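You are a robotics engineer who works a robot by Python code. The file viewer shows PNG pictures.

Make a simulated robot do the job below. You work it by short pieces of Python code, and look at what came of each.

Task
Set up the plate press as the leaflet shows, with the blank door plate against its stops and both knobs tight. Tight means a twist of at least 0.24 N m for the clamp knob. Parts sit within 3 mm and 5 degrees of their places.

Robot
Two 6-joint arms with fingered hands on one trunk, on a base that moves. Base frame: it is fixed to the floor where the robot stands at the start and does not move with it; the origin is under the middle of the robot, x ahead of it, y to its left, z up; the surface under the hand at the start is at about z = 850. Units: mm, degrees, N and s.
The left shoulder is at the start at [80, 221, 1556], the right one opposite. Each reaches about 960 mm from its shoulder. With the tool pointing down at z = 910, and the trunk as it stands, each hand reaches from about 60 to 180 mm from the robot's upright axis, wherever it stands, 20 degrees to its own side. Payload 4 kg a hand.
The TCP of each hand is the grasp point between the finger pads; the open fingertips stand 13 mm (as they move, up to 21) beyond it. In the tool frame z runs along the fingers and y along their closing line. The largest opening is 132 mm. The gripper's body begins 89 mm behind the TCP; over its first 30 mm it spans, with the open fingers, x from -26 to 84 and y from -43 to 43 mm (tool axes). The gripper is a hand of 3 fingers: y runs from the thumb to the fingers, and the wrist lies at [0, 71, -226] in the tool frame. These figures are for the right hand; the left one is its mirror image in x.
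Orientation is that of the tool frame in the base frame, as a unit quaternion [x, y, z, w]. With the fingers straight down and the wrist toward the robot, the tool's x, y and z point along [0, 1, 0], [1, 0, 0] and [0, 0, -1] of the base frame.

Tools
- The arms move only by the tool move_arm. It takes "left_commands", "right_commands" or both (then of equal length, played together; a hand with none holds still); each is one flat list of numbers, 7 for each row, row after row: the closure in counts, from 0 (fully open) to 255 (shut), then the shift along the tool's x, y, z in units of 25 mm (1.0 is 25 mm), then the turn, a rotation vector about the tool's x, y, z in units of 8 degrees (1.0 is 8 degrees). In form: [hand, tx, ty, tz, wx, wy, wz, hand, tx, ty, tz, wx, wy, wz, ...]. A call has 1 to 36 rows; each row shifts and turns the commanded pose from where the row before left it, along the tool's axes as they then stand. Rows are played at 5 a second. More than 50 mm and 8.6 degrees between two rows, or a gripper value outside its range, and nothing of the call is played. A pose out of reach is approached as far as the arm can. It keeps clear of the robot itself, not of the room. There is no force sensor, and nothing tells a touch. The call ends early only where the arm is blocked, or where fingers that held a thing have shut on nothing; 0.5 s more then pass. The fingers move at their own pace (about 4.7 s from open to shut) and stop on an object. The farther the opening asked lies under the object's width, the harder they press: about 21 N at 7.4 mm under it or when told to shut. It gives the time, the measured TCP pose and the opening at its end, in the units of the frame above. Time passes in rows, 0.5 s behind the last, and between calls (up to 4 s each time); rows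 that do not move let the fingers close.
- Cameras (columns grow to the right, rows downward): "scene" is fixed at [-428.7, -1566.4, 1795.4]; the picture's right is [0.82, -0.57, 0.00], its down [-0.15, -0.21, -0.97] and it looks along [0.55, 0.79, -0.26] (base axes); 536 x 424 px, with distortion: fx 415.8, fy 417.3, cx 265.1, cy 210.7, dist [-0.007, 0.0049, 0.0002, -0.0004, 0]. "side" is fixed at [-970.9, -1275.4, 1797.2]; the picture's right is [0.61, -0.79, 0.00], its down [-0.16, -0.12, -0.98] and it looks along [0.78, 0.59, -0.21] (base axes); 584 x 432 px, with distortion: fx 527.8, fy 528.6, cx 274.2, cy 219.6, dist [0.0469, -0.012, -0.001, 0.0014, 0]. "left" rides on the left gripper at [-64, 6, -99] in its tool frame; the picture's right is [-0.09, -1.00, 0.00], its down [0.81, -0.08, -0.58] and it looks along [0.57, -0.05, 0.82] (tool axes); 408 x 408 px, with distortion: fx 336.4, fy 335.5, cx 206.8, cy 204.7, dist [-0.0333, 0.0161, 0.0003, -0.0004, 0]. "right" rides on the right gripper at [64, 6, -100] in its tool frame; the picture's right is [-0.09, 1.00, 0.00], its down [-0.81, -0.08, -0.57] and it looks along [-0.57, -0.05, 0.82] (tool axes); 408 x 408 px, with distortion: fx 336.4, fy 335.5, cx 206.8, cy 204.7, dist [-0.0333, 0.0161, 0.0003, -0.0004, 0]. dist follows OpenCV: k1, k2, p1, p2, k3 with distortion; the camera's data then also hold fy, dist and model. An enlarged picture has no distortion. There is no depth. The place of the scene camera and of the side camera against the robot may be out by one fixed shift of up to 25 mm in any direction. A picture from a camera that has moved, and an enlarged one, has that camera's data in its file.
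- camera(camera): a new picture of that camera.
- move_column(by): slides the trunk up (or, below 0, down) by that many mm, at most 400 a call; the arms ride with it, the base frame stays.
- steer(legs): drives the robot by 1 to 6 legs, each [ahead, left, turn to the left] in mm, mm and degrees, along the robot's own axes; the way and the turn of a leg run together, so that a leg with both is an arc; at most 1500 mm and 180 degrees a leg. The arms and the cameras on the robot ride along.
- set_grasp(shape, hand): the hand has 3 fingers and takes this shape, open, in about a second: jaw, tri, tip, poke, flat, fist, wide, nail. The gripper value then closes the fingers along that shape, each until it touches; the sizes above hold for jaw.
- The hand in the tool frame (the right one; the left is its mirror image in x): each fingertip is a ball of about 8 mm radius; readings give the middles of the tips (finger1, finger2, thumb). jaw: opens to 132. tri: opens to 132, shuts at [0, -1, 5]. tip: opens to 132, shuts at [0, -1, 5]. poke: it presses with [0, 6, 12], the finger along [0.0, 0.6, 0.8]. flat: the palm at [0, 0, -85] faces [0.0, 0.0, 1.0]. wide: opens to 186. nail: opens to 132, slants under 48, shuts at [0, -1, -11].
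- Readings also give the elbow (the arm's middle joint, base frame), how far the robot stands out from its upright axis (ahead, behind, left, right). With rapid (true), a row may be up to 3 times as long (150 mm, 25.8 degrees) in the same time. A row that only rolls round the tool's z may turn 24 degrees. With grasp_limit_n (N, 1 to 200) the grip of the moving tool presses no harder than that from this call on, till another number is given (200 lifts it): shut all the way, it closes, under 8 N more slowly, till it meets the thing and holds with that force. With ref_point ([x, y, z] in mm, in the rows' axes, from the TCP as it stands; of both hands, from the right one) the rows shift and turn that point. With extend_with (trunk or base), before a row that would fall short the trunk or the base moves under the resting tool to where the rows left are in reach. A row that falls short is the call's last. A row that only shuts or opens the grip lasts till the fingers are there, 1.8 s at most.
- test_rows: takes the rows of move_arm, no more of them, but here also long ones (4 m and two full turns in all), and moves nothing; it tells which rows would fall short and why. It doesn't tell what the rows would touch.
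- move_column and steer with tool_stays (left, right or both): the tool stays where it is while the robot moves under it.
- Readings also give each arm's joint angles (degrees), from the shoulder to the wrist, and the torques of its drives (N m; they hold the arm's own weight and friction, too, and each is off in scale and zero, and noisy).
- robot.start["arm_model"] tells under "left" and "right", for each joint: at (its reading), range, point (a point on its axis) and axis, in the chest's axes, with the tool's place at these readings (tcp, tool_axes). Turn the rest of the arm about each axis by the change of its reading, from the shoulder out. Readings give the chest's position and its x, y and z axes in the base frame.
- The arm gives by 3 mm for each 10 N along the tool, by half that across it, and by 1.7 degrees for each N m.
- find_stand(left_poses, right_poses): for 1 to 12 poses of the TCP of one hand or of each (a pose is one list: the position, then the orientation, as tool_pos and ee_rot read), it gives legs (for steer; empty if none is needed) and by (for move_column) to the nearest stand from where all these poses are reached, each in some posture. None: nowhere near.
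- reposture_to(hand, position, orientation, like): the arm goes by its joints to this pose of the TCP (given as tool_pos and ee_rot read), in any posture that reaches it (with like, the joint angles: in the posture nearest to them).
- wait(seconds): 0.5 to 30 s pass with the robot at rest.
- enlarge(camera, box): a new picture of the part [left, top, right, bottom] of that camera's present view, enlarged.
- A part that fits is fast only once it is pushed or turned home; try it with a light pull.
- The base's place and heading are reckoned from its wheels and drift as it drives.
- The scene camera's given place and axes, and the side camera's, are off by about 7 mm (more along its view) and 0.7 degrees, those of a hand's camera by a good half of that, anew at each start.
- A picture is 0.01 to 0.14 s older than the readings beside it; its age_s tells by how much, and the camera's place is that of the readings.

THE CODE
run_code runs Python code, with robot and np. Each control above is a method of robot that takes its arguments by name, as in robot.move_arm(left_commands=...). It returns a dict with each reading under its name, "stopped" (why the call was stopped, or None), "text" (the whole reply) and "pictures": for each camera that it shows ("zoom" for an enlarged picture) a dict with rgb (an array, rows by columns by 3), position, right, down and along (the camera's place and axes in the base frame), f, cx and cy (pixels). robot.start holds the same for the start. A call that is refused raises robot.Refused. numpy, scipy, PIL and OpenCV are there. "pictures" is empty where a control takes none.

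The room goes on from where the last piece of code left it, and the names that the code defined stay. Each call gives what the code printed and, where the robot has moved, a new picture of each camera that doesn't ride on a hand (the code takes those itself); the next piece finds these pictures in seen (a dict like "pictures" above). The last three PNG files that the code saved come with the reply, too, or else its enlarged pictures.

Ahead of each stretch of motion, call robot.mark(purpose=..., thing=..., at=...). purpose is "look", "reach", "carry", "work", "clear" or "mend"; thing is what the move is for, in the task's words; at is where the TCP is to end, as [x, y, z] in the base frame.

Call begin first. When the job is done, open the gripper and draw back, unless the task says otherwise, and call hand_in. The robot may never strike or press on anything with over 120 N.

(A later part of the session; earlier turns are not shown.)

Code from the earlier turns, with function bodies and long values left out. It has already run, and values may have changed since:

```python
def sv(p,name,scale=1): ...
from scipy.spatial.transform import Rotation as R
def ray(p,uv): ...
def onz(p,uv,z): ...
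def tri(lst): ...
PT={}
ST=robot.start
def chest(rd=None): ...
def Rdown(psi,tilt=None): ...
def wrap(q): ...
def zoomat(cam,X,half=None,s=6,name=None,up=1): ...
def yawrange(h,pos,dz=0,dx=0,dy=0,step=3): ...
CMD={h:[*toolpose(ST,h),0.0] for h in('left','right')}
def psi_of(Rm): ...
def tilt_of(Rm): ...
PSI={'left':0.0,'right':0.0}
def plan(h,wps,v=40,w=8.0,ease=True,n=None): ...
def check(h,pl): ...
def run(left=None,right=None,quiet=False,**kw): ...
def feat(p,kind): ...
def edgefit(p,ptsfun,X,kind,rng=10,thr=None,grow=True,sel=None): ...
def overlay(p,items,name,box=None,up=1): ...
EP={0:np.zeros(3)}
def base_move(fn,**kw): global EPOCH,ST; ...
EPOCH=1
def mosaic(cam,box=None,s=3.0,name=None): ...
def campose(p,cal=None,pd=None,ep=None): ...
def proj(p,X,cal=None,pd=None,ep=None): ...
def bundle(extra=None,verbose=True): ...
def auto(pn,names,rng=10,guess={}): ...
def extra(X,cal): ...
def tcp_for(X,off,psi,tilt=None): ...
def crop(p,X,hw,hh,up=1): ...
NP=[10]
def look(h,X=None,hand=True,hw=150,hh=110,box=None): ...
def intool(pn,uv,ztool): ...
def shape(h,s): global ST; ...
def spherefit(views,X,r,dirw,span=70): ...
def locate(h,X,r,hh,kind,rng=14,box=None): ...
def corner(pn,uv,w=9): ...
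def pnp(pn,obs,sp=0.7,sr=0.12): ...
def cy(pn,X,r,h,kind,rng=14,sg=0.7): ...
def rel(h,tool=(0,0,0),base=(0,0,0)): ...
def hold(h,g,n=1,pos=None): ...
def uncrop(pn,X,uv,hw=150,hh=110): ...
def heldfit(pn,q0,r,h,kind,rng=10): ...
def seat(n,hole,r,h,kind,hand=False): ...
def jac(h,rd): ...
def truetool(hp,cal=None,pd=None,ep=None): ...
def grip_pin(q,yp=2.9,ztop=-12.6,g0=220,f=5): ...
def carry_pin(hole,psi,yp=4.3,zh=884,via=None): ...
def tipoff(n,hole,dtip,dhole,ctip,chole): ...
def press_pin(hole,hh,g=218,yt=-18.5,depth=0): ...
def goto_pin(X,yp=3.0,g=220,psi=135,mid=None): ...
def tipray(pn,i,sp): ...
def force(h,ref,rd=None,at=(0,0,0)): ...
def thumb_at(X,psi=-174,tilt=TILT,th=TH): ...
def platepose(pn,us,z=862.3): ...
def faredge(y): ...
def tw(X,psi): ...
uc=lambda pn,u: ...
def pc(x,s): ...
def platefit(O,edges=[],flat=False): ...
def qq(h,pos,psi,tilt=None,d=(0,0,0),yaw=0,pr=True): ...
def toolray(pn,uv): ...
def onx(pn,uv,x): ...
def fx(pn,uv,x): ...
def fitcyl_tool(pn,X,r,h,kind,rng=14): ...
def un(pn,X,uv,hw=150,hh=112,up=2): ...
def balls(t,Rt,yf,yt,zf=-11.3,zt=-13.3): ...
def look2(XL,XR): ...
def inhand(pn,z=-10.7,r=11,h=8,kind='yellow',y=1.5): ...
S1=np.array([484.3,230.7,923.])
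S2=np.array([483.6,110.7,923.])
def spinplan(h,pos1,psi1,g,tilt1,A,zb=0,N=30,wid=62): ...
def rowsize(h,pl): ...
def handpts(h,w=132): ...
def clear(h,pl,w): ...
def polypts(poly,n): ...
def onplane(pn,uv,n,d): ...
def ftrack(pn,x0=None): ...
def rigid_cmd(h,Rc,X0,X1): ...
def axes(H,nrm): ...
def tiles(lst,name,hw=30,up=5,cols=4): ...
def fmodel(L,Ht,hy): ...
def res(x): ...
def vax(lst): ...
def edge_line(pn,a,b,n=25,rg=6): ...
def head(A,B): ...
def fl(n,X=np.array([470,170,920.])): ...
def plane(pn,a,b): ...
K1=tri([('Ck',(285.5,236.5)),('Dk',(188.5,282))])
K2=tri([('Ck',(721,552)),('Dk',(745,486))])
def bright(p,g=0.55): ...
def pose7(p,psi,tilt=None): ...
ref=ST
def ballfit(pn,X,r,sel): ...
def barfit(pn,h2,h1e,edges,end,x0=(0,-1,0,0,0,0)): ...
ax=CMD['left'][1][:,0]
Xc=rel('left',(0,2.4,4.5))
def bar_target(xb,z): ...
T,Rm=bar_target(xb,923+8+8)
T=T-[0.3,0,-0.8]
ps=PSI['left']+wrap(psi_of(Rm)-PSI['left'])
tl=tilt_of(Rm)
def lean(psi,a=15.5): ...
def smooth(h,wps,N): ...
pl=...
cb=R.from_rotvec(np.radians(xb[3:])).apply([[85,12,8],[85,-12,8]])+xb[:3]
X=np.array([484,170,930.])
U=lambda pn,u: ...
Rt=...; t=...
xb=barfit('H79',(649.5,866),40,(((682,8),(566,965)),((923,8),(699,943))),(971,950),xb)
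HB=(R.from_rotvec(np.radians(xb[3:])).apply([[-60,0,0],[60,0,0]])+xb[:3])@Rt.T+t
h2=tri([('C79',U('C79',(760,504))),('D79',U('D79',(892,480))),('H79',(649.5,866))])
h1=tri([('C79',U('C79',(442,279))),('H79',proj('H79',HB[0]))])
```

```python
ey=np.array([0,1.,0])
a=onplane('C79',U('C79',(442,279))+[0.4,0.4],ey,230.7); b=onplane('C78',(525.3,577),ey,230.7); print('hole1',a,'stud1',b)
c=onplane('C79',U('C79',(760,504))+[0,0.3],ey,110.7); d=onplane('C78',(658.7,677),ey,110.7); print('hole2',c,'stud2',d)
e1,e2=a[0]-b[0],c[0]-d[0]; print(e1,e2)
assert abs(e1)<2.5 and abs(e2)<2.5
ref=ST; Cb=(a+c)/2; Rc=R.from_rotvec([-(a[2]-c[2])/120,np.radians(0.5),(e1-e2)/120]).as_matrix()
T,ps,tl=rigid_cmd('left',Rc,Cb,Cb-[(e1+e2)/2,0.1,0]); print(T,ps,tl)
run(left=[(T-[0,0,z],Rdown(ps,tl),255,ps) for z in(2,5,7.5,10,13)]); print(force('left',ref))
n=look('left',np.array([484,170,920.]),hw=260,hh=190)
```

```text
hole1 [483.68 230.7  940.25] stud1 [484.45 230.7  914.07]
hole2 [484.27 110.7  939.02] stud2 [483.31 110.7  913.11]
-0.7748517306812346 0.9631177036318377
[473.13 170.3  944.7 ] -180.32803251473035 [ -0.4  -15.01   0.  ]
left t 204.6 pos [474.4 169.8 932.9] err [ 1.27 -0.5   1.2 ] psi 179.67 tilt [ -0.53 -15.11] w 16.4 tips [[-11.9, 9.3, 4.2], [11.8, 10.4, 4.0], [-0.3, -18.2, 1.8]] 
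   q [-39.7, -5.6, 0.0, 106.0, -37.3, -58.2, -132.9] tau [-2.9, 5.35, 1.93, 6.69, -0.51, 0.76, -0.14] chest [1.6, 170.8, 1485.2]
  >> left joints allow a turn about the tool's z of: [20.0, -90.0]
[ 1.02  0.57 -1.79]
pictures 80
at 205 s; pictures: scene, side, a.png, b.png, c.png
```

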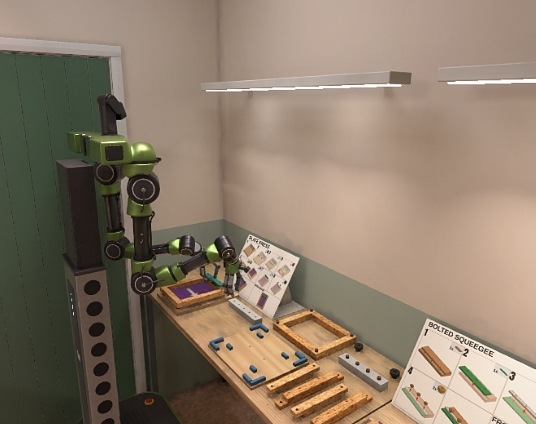

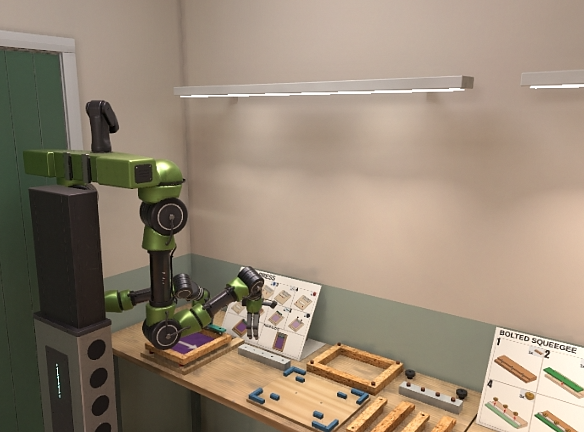

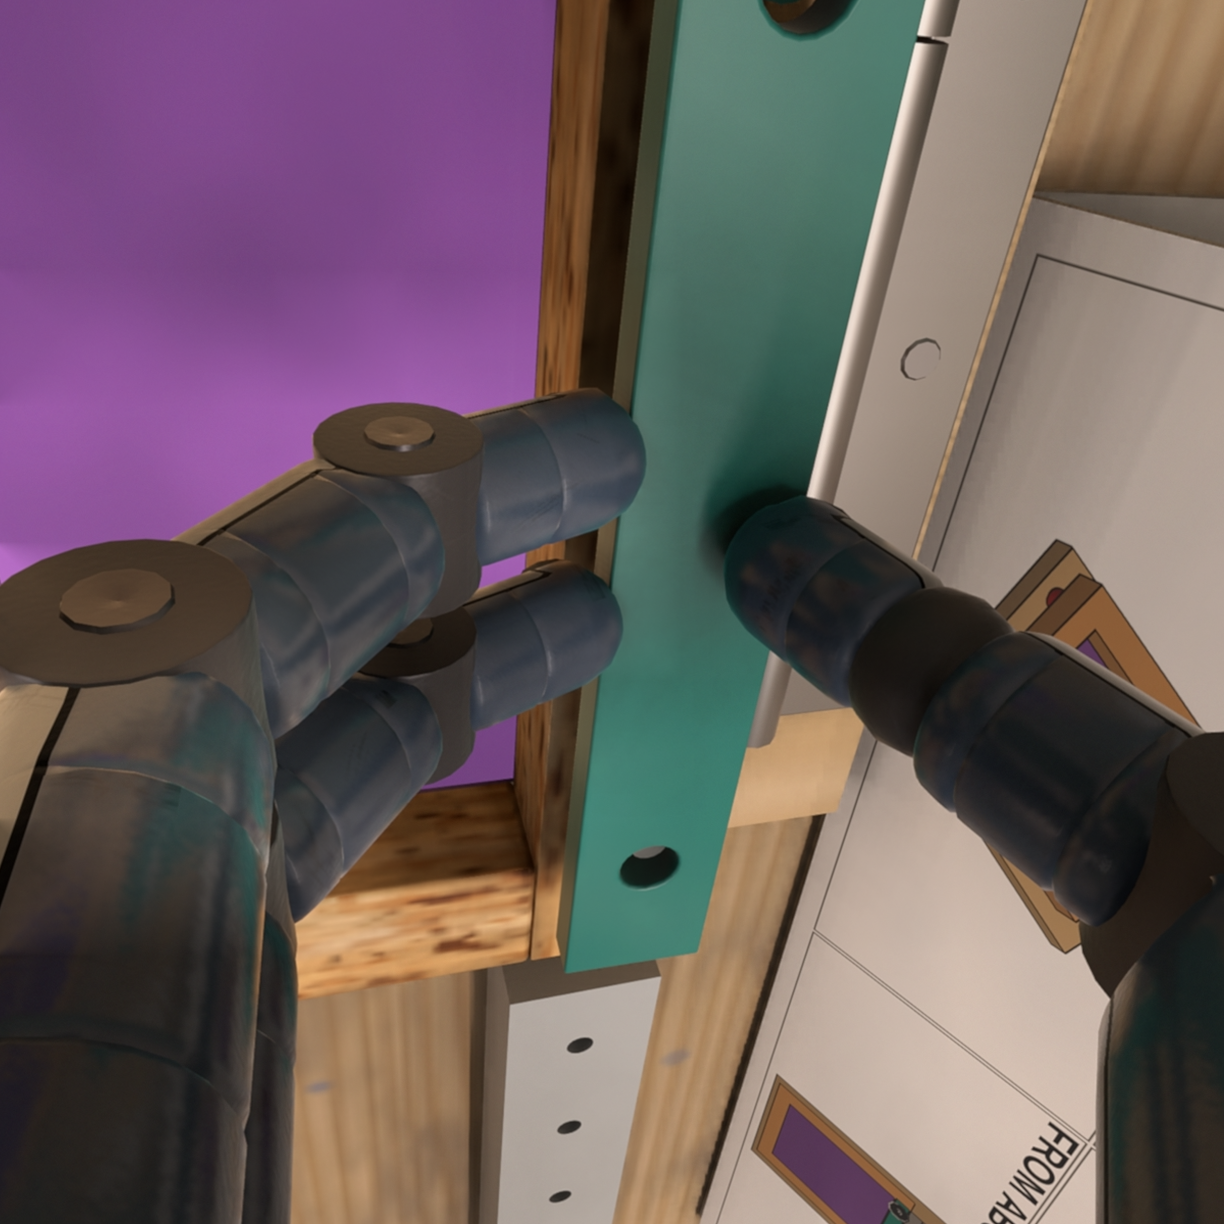

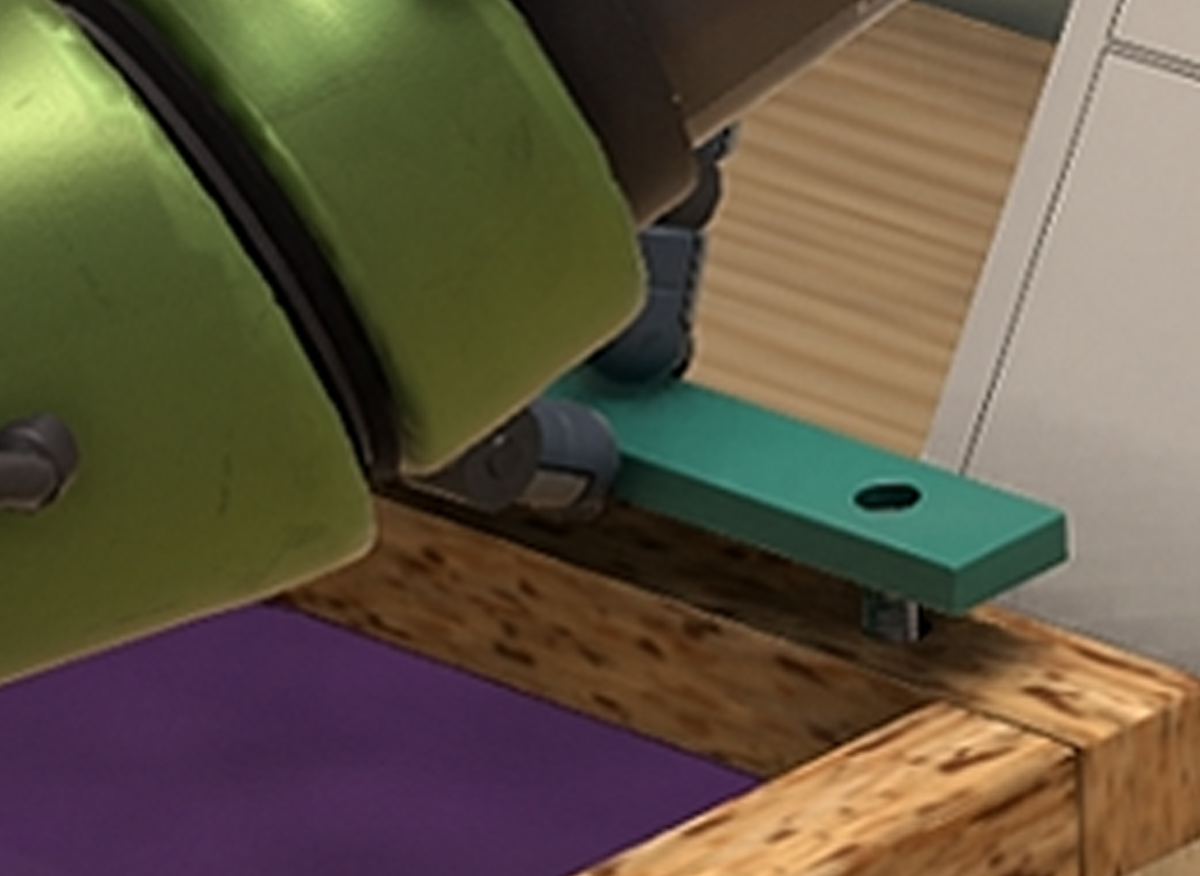

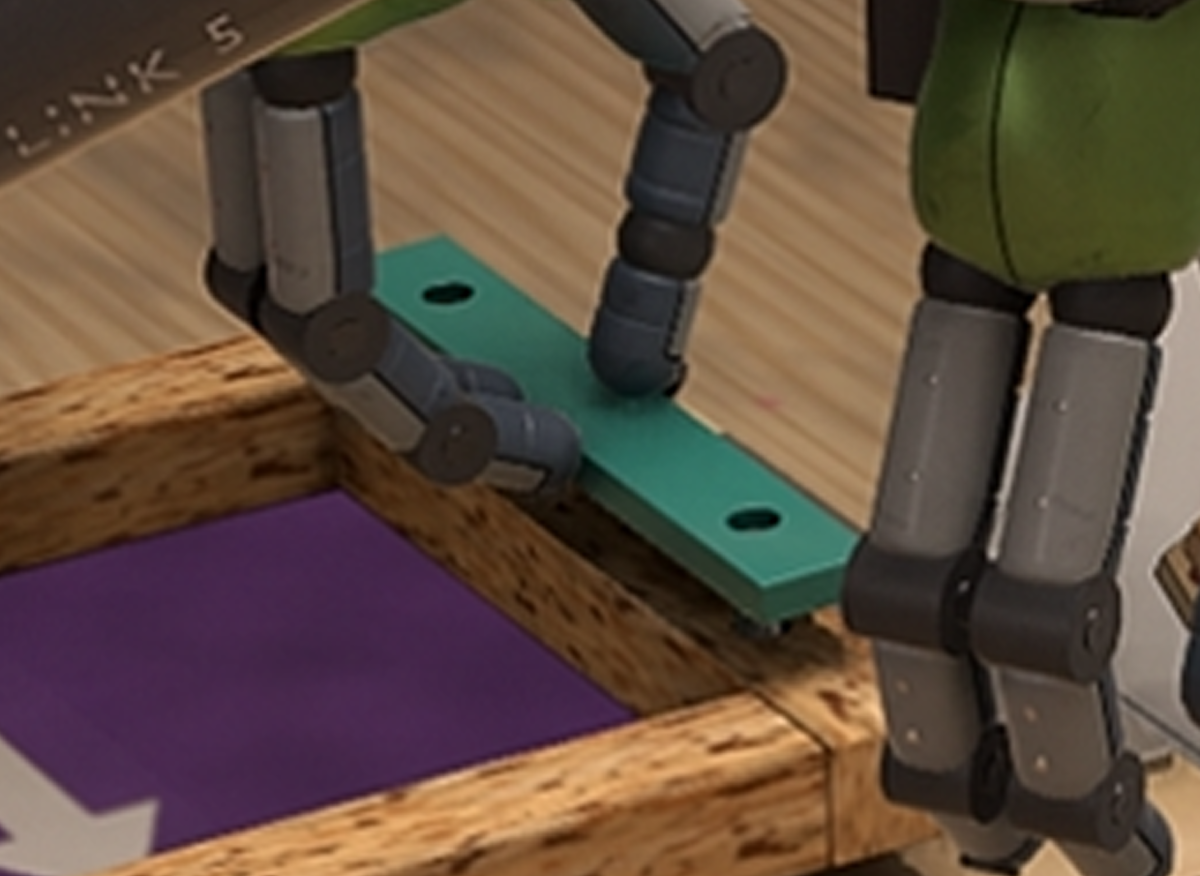

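```python
P0=CMD['left'][0].copy()
run(left=sum([hold('left',255,1,P0-[0,0,z]) for z in(3.5,8,11,12.5,12.5)],[])+hold('left',176,1,P0-[0,0,12.5])); print(force('left',ref))
n=look('left',np.array([484,170,915.]),hw=260,hh=190)
```

```text
left t 206.8 pos [474.  170.3 920.3] err [0.87 0.   1.1 ] psi 179.59 tilt [ -0.54 -15.12] w 42.0 tips [[-12.0, 27.6, 5.4], [11.7, 28.7, 4.6], [-0.6, -30.6, 4.3]] 
   q [-39.6, -5.7, 0.0, 104.0, -38.0, -56.5, -131.5] tau [-1.63, 5.9, 1.86, 5.81, -0.5, 0.47, -0.23] chest [1.5, 170.8, 1485.2]
  >> left joints allow a turn about the tool's z of: [20.0, -90.0]
[ 0.13 -0.43  0.62]
pictures 81
at 207 s; pictures: scene, side, a.png, b.png, c.png
```

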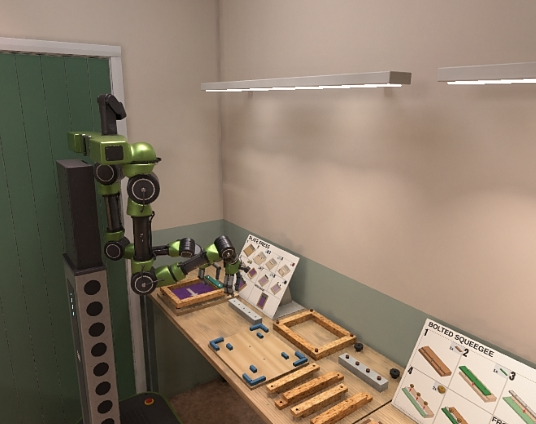

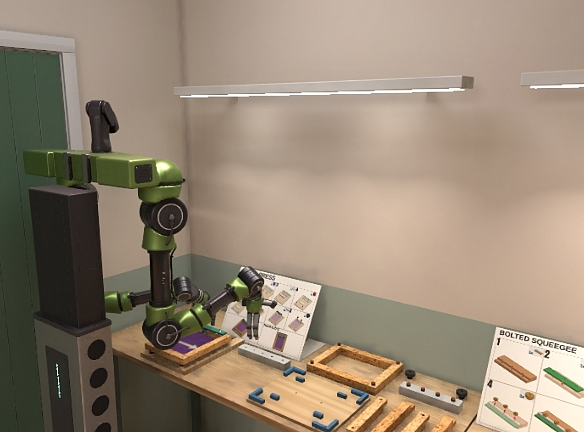

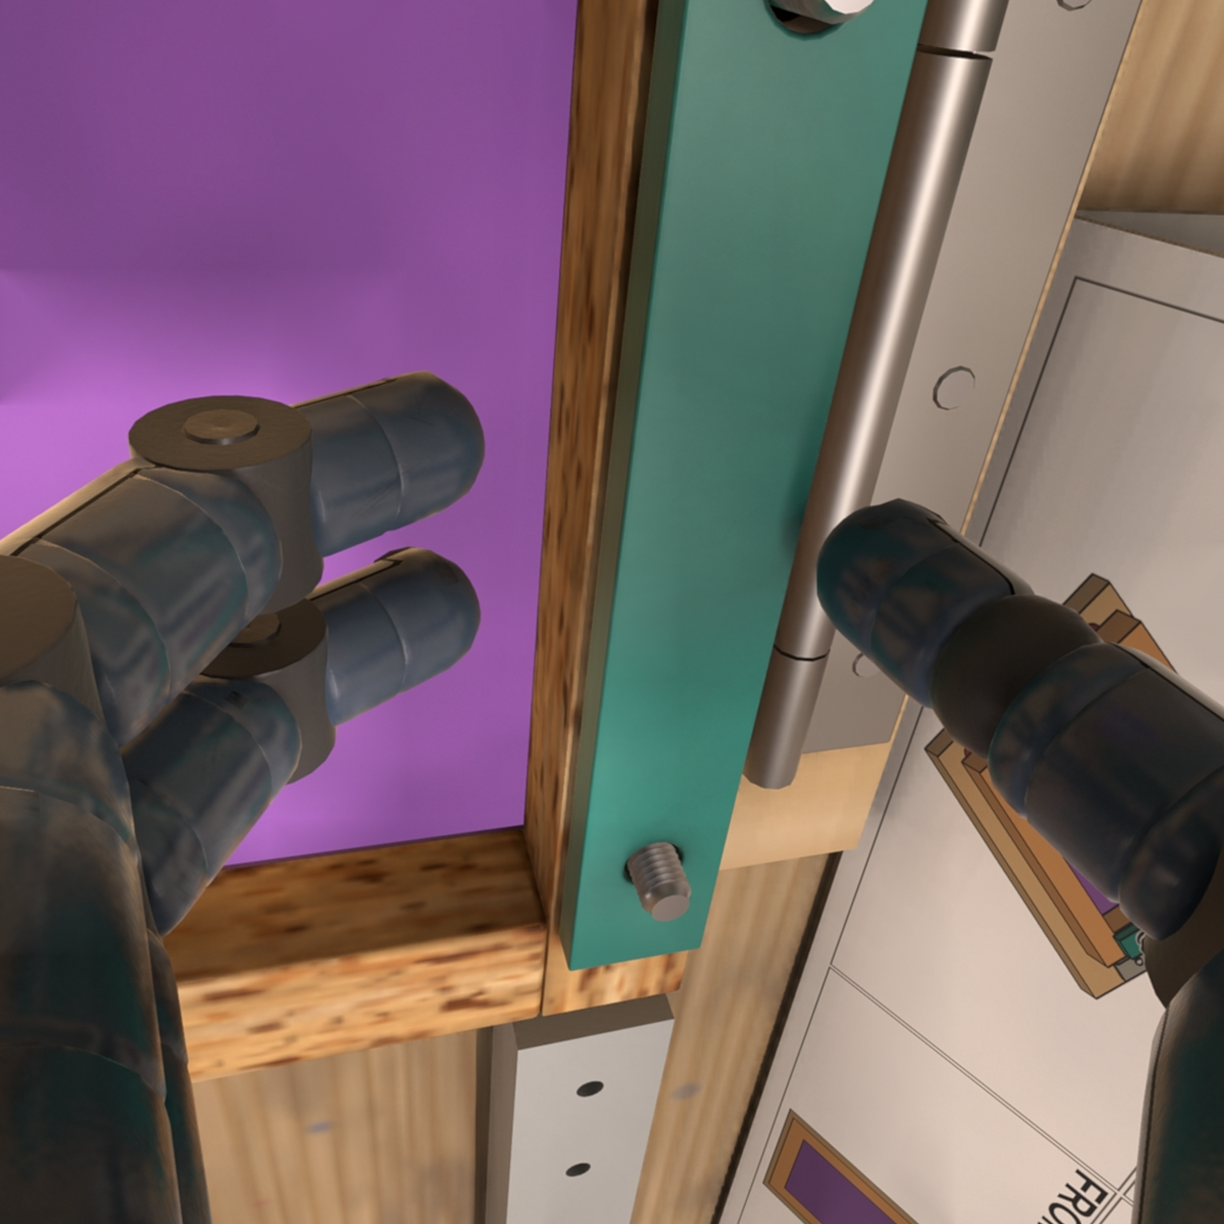

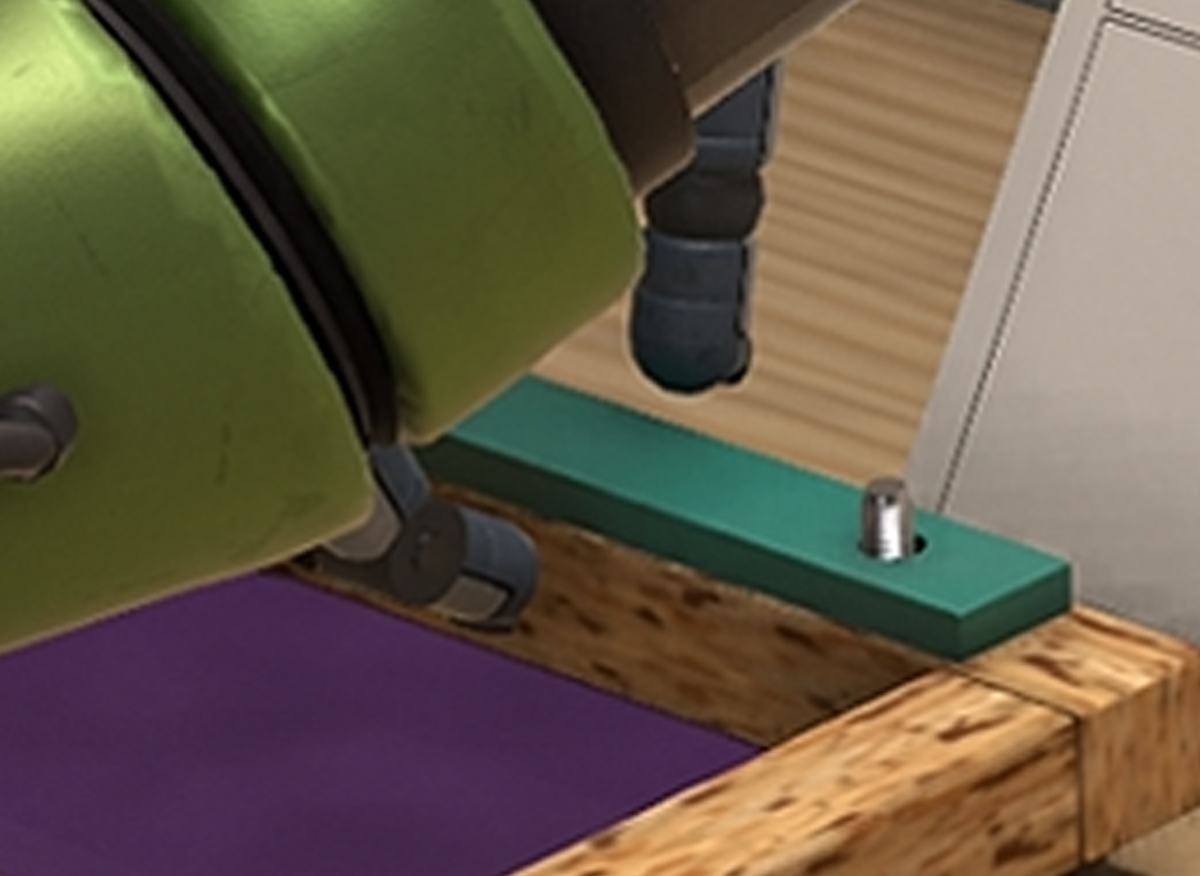

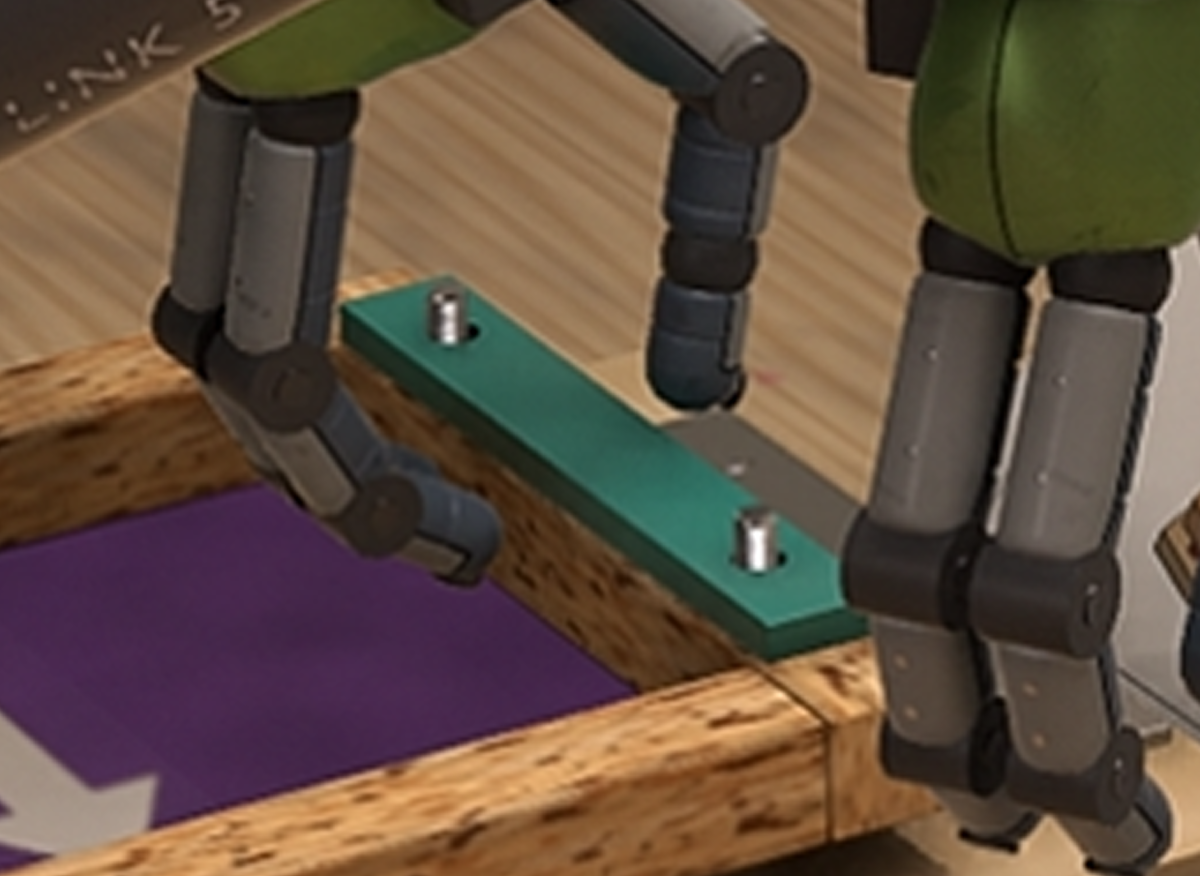

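```python
t,Rt=truetool('H81'); X=np.array([484,170,915.])
for u,x in(((760,88),9.7),((292,385),20.7),((385,515),20)):
    o,d=ray('C81',uncrop('C81',X,u,260,190)); o=(o-t)@Rt; d=d@Rt; print(o+d*(x-o[0])/d[0])
def handmodel(h,w=42):
    s=1 if h=='right' else -1; e=(w-42)/2; B=[]
    def cap(a,b,r,n=6): 
        for k in np.linspace(0,1,n): B.append(np.r_[np.array(a)*(1-k)+np.array(b)*k,r])
    def disc(c,r,hw):
        for a in np.linspace(0,2*np.pi,12,endpoint=False):
            for x in(-hw,hw): B.append(np.r_[np.array(c)+[x,r*np.cos(a),r*np.sin(a)],0])
    for x in(-12,12):
        P=[(x,28.2+e,5),(x,43.3+.8*e,-12.8),(x,51+.6*e,-44),(x,26,-87)]
        for a,b in zip(P,P[1:]): cap(a,b,8)
        disc(P[1],8,8.3); disc(P[2],8.7,8.7)
    P=[(0,-30.4-e,3.8),(0,-40-.85*e,-16.3),(0,-54-.6*e,-44.5),(0,-27,-87)]
    for a,b in zip(P,P[1:]): cap(a,b,9)
    disc(P[2],10,9.7); cap((0,-16,-112),(0,16,-112),31); cap((s*40,6,-112),(s*68,6,-103),17); cap((0,16,-150),(0,50,-195),36); B.append(np.array([0,71,-226,60.]))
    return np.array(B)
def dbox(P,lo,hi):
    d=np.maximum(np.array(lo)-P,P-np.array(hi)); return np.linalg.norm(np.maximum(d,0),axis=1)+np.minimum(d.max(1),0)
def kclear(h,p,Rm,w=42):
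    B=handmodel(h,w); P=B[:,:3]@Rm.T+p; r=B[:,3]
    L=np.c_[(P-[559.6,0,850])@[0.866,0,-0.5],P[:,1],(P-[559.6,0,850])@[0.5,0,0.866]]
    D=dict(wall=761.5+(P[:,1]+600)*0.007-P[:,0],frame=np.minimum(dbox(P,[500,-568.5,850],[740,-300,880]),dbox(P,[718,-561,850],[733,-547,889])),
      block=np.minimum(dbox(P,[582,-824,850],[622.5,-623,880]),dbox(P,[595,-805,850],[610,-641,889])),leaflet=dbox(L,[0,-1300,0],[5,-881.5,300]))
    return {k:round(float((v-r).min()),1) for k,v in D.items()}
KO=np.array([0,1.0,4.5])
for h,K,rg in(('left',K1,range(-165,-110,5)),('right',K2,range(-180,-125,5))):
    for psi in rg:
        print(h,psi,[list(kclear(h,tcp_for(K-[0,0,6],KO,psi,tl),Rdown(psi,tl)).values()) for tl in([0,0,0],[0,-5,0],[0,-8,0])])
```

```text
[  9.7  -54.75 -48.51]
[ 20.7   51.04 -46.39]
[ 20.    41.72 -12.91]
left -165 [[-11.6, 22.5, 35.7, 199.8], [-7.1, 22.6, 32.6, 203.0], [-4.1, 22.8, 30.7, 205.1]]
left -160 [[-10.6, 19.2, 34.7, 193.7], [-6.1, 19.4, 31.6, 197.0], [-3.2, 19.7, 29.7, 199.1]]
left -155 [[-9.2, 16.0, 33.3, 187.8], [-4.7, 16.4, 31.4, 191.0], [-1.8, 16.7, 29.4, 193.1]]
left -150 [[-7.3, 12.9, 32.5, 182.0], [-2.8, 13.5, 30.9, 185.2], [0.1, 13.8, 29.9, 187.3]]
left -145 [[-4.9, 10.0, 32.9, 176.4], [-0.5, 10.8, 31.2, 179.6], [2.4, 11.1, 30.6, 181.7]]
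left -140 [[-2.1, 7.4, 34.1, 171.0], [2.4, 8.2, 32.4, 174.1], [5.2, 8.5, 31.8, 176.2]]
left -135 [[1.1, 5.0, 35.7, 166.0], [5.6, 5.9, 34.0, 168.9], [8.4, 6.2, 33.4, 171.0]]
left -130 [[4.7, 2.9, 37.7, 161.3], [9.2, 3.7, 36.1, 164.1], [12.0, 4.0, 35.5, 166.1]]
left -125 [[8.8, 1.0, 40.1, 157.0], [13.2, 1.7, 38.5, 159.6], [16.0, 2.0, 37.8, 161.5]]
left -120 [[13.1, -0.6, 42.9, 153.1], [17.5, -0.1, 41.2, 155.5], [20.3, 0.2, 40.6, 157.4]]
left -115 [[15.6, -1.9, 45.9, 149.8], [22.2, -1.6, 44.3, 151.9], [24.8, -1.3, 43.6, 153.7]]
right -180 [[5.5, 208.8, 17.2, 26.7], [10.1, 208.8, 14.4, 19.6], [13.0, 208.8, 12.9, 15.8]]
right -175 [[5.0, 211.5, 15.9, 31.5], [9.5, 211.5, 13.6, 24.0], [12.4, 211.5, 12.0, 19.8]]
right -170 [[4.9, 211.1, 14.7, 36.4], [9.4, 211.7, 12.6, 28.7], [12.4, 212.1, 11.4, 24.3]]
right -165 [[5.4, 205.9, 14.0, 36.1], [9.9, 206.5, 11.9, 33.5], [12.8, 207.0, 11.2, 28.9]]
right -160 [[6.3, 200.8, 13.7, 31.0], [10.8, 201.5, 11.5, 38.0], [13.7, 202.0, 10.9, 33.4]]
right -155 [[7.7, 196.0, 13.7, 25.8], [12.2, 196.7, 11.5, 37.0], [15.2, 197.2, 11.0, 37.8]]
right -150 [[9.6, 191.5, 14.1, 20.5], [14.1, 192.2, 12.0, 32.1], [17.0, 192.7, 11.4, 37.0]]
right -145 [[12.0, 187.3, 14.9, 15.2], [16.5, 188.0, 12.9, 27.2], [19.4, 188.4, 12.3, 34.1]]
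right -140 [[13.3, 183.5, 16.2, 9.8], [19.3, 184.1, 14.1, 22.2], [22.2, 184.5, 13.5, 29.3]]
right -135 [[8.7, 180.0, 17.7, 4.3], [18.2, 180.6, 15.8, 17.1], [24.1, 180.9, 15.2, 24.5]]
right -130 [[4.4, 176.9, 19.7, -1.2], [14.0, 177.4, 17.8, 12.0], [19.8, 177.7, 17.2, 19.6]]
at 207 s; pictures: none, as the robot has not moved
```

```python
print('left leg corner',vax([('Cb',(487,550)),('Db',(505,500))]),'base corner',onz('Cb',(600,780),300),onz('Cb',(380,648),300),onz('Cb',(600,780),250),onz('Cb',(380,648),250))
print('column front',vax([('Cb',(265,400)),('Db',(477,450))]))
c0=chest()[0]
GL=(tcp_for(K1-[0,0,6],KO,-135,[0,-5,0]),-135,[0,-5,0]); GR=(tcp_for(K2-[0,0,6],KO,-150),-150,None)
for bx,by,dz in((140,-470,0),(140,-470,40),(140,-490,70)):
    d=(bx-2.6,by-170.5,dz)
    for z in(0,100): qq('left',GL[0]+[0,0,z],GL[1],GL[2],d); qq('right',GR[0]+[0,0,z],GR[1],GR[2],d)
print()
for dz in(-70,0,30):
    for bx in(0,-40,-70,-100):
        print(dz,bx,[ (z,yawrange('left',np.r_[S1[:2],z],dz,bx-5,170,step=6)) for z in(945,936)], yawrange('right',np.r_[S2[:2],940],dz,bx-5,170,step=6))
```

```text
left leg corner [280.72 520.45] base corner [210.96  38.65 300.  ] [ 98.7  346.63 300.  ] [232.7   92.44 250.  ] [116.71 410.67 250.  ]
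column front [-60.74  56.49]
left [ 708. -609.  872.] -135 [0, -5, 0] (137.4, -640.5, 0) q [-44  41  32 -45 -75 -76] margin 30 elbow [ 411. -439. 1227.] wrist [ 639. -659. 1093.]
right [ 690. -797.  872.] -150 None (137.4, -640.5, 0) q [ 19   9  83  32 -67 125] margin 46 elbow [ 305. -721. 1121.] wrist [ 629. -832. 1098.]
left [ 708. -609.  972.] -135 [0, -5, 0] (137.4, -640.5, 0) q [-44  35  60 -43 -90 -92] margin 24 elbow [ 391. -420. 1201.] wrist [ 639. -659. 1193.]
right [ 690. -797.  972.] -150 None (137.4, -640.5, 0) q [ 19  10  99  29 -81 134] margin 33 elbow [ 312. -723. 1123.] wrist [ 629. -832. 1198.]
left [ 708.09 -608.66  872.35] -135 none
right [ 690. -797.  872.] -150 None (137.4, -640.5, 40) q [ 19  10  76  34 -61 121] margin 51 elbow [ 310. -722. 1162.] wrist [ 629. -832. 1098.]
left [ 708. -609.  972.] -135 [0, -5, 0] (137.4, -640.5, 40) q [-44  36  52 -44 -85 -87] margin 29 elbow [ 394. -422. 1244.] wrist [ 639. -659. 1193.]
right [ 690. -797.  972.] -150 None (137.4, -640.5, 40) q [ 19   9  93  30 -76 130] margin 39 elbow [ 306. -721. 1161.] wrist [ 629. -832. 1198.]
left [ 708.09 -608.66  872.35] -135 none
right [ 690. -797.  872.] -150 None (137.4, -660.5, 70) q [ 17  10  70  34 -56 120] margin 52 elbow [ 312. -739. 1193.] wrist [ 629. -832. 1098.]
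left [ 708. -609.  972.] -135 [0, -5, 0] (137.4, -660.5, 70) q [-43  34  50 -44 -81 -85] margin 33 elbow [ 391. -431. 1266.] wrist [ 639. -659. 1193.]
right [ 690. -797.  972.] -150 None (137.4, -660.5, 70) q [ 17   8  90  30 -70 130] margin 41 elbow [ 299. -735. 1189.] wrist [ 629. -832. 1198.]

-70 0 [(945, [(60, 150), (168, 258)]), (936, [(60, 150), (168, 258)])] [(102, 192), (210, 300)]
-70 -40 [(945, [(60, 150), (174, 264)]), (936, [(54, 150), (174, 264)])] [(96, 186), (210, 300)]
-70 -70 [(945, [(54, 150), (174, 270)]), (936, [(54, 150), (174, 270)])] [(90, 186), (210, 306)]
-70 -100 [(945, [(48, 150), (174, 276)]), (936, [(48, 150), (174, 276)])] [(84, 186), (210, 312)]
0 0 [(945, [(42, 150), (168, 276)]), (936, [(42, 150), (168, 276)])] [(84, 192), (210, 318)]
0 -40 [(945, [(36, 150), (168, 282)]), (936, [(36, 150), (168, 288)])] [(78, 192), (210, 324)]
0 -70 [(945, [(30, 150), (174, 294)]), (936, [(24, 150), (174, 300)])] [(66, 186), (210, 336)]
0 -100 [(945, [(174, 510)]), (936, [(174, 330), (354, 510)])] [(210, 546)]
30 0 [(945, [(30, 150), (168, 288)]), (936, [(30, 150), (168, 288)])] [(72, 192), (210, 330)]
30 -40 [(945, [(24, 150), (168, 300)]), (936, [(12, 150), (168, 306)])] [(54, 192), (210, 342)]
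30 -70 [(945, [(168, 510)]), (936, [(168, 510)])] [(210, 552)]
30 -100 [(945, [(24, 156), (174, 300)]), (936, [(36, 156), (174, 288)])] [(66, 186), (204, 330)]
at 207 s; pictures: none, as the robot has not moved
```

```python
P0=CMD['left'][0].copy(); tl0=tilt_of(CMD['left'][1])
robot.mark(purpose='clear',thing='green bar',at=[460.,110.,985.])
pl=plan('left',[(P0+[-4,0,32],PSI['left']+3,176,tl0*0.85),(np.array([460,110,985.]),-140,176,[0,-5,0])],v=30); check('left',pl)
run(left=pl)
sv(zoomat('scene',np.array([420,170,900.]),up=2,name='C82'),'a.png')
THING='knobs'
robot.mark(purpose='reach',thing=THING,at=[float(x) for x in GR[0]])
EPOCH+=1; print(EP)
rd=base_move(robot.steer,legs=[[138,-655,0]])
```

```text
left rows 8 margins [39 38 38 35 28 22 17 16] q end [ -46.7    12.15    0.     97.17  -44.17  -99.3  -103.73]
every row is in reach
left t 208.9 pos [461.6 108.4 985.3] err [ 1.6 -1.6  0.3] psi -140.10 tilt [-0.12 -5.13] w 42.5 tips [[-11.4, 28.9, 5.1], [11.7, 28.7, 4.6], [-0.6, -30.6, 4.3]] 
   q [-47.1, 11.6, 0.0, 98.2, -44.5, -99.6, -103.6] tau [-1.44, 10.88, 1.14, 5.01, -0.58, -0.11, -0.23] chest [1.9, 170.1, 1485.2]
  >> left joints allow a turn about the tool's z of: [70.0, -20.0]
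{0: array([-1.31,  1.69, -0.03]), 1: array([0., 0., 0.])}
time: 212.7
left_tool_pos: [601.2, -548.9, 985.2]
left_ee_rot: [0.907, -0.42, 0.04, -0.019]
left_gripper_width: 42.5
left_shape: jaw
left_fingertips: [[-11.4, 28.9, 5.1], [11.7, 28.7, 4.6], [-0.6, -30.6, 4.3]]
left_joint angles: [-47.0, 11.5, 0.0, 98.5, -44.4, -99.6, -103.8]
left_joint torques: [-2.06, 9.22, 1.49, 5.54, -0.57, 0.04, -0.23]
left_elbow: [296.2, -348.0, 1124.2]
right_tool_pos: [571.0, -777.7, 988.8]
right_ee_rot: [0.867, -0.498, -0.001, 0.0]
right_gripper_width: 41.7
right_shape: jaw
right_fingertips: [[12.3, 27.5, 5.3], [-12.1, 28.3, 5.3], [0.5, -28.8, 3.8]]
right_joint angles: [20.1, -9.4, 0.0, 123.9, 29.5, -86.6, 135.7]
right_joint torques: [-0.36, 6.24, -0.55, 7.17, 0.24, 0.21, -0.05]
right_elbow: [198.8, -698.9, 1111.3]
trunk travel left (down, up): [-738.0, 102.0]
robot x, y, heading: [142.3, -488.8, 0.3]
stands out: [517.0, 290.0, 317.0, 389.0]
chest position: [143.9, -491.0, 1485.3]
chest axes: [[1.0, 0.0065, -0.0021], [-0.0064, 1.0, 0.0032], [0.0021, -0.0032, 1.0]]
at 213 s; pictures: scene, side, a.png
```

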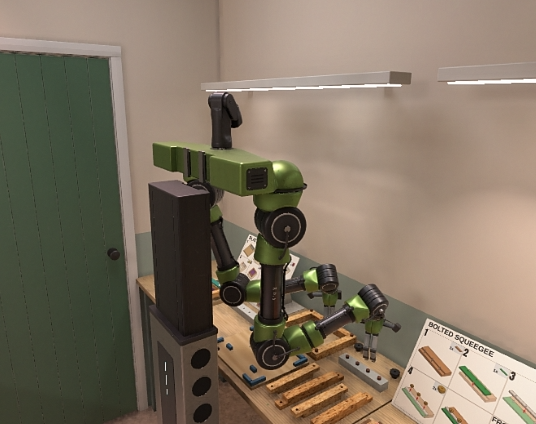

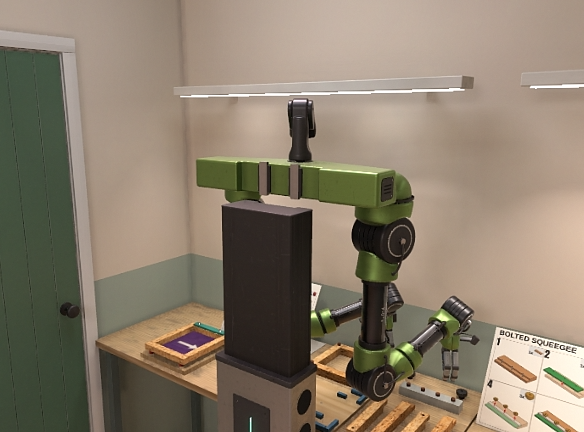

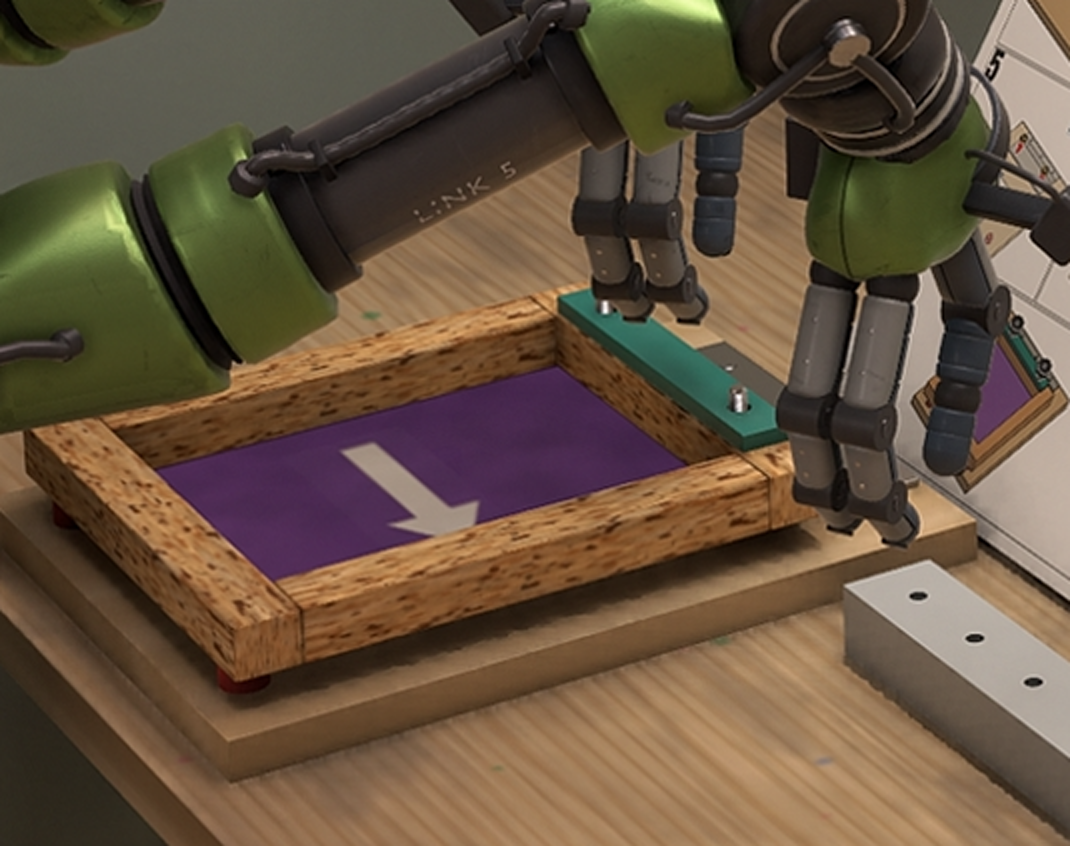

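```python
EP[EPOCH]=np.zeros(3)
NP[0]=83; sv(mosaic('left',s=3,name='L83'),'a.png'); sv(mosaic('right',s=3,name='R83'),'b.png'); sv(mosaic('scene',[255,290,425,424],s=6,name='C83'),'c.png'); mosaic('side',[350,320,502,432],s=6,name='D83');
```

```text
at 213 s; pictures: a.png, b.png, c.png
```

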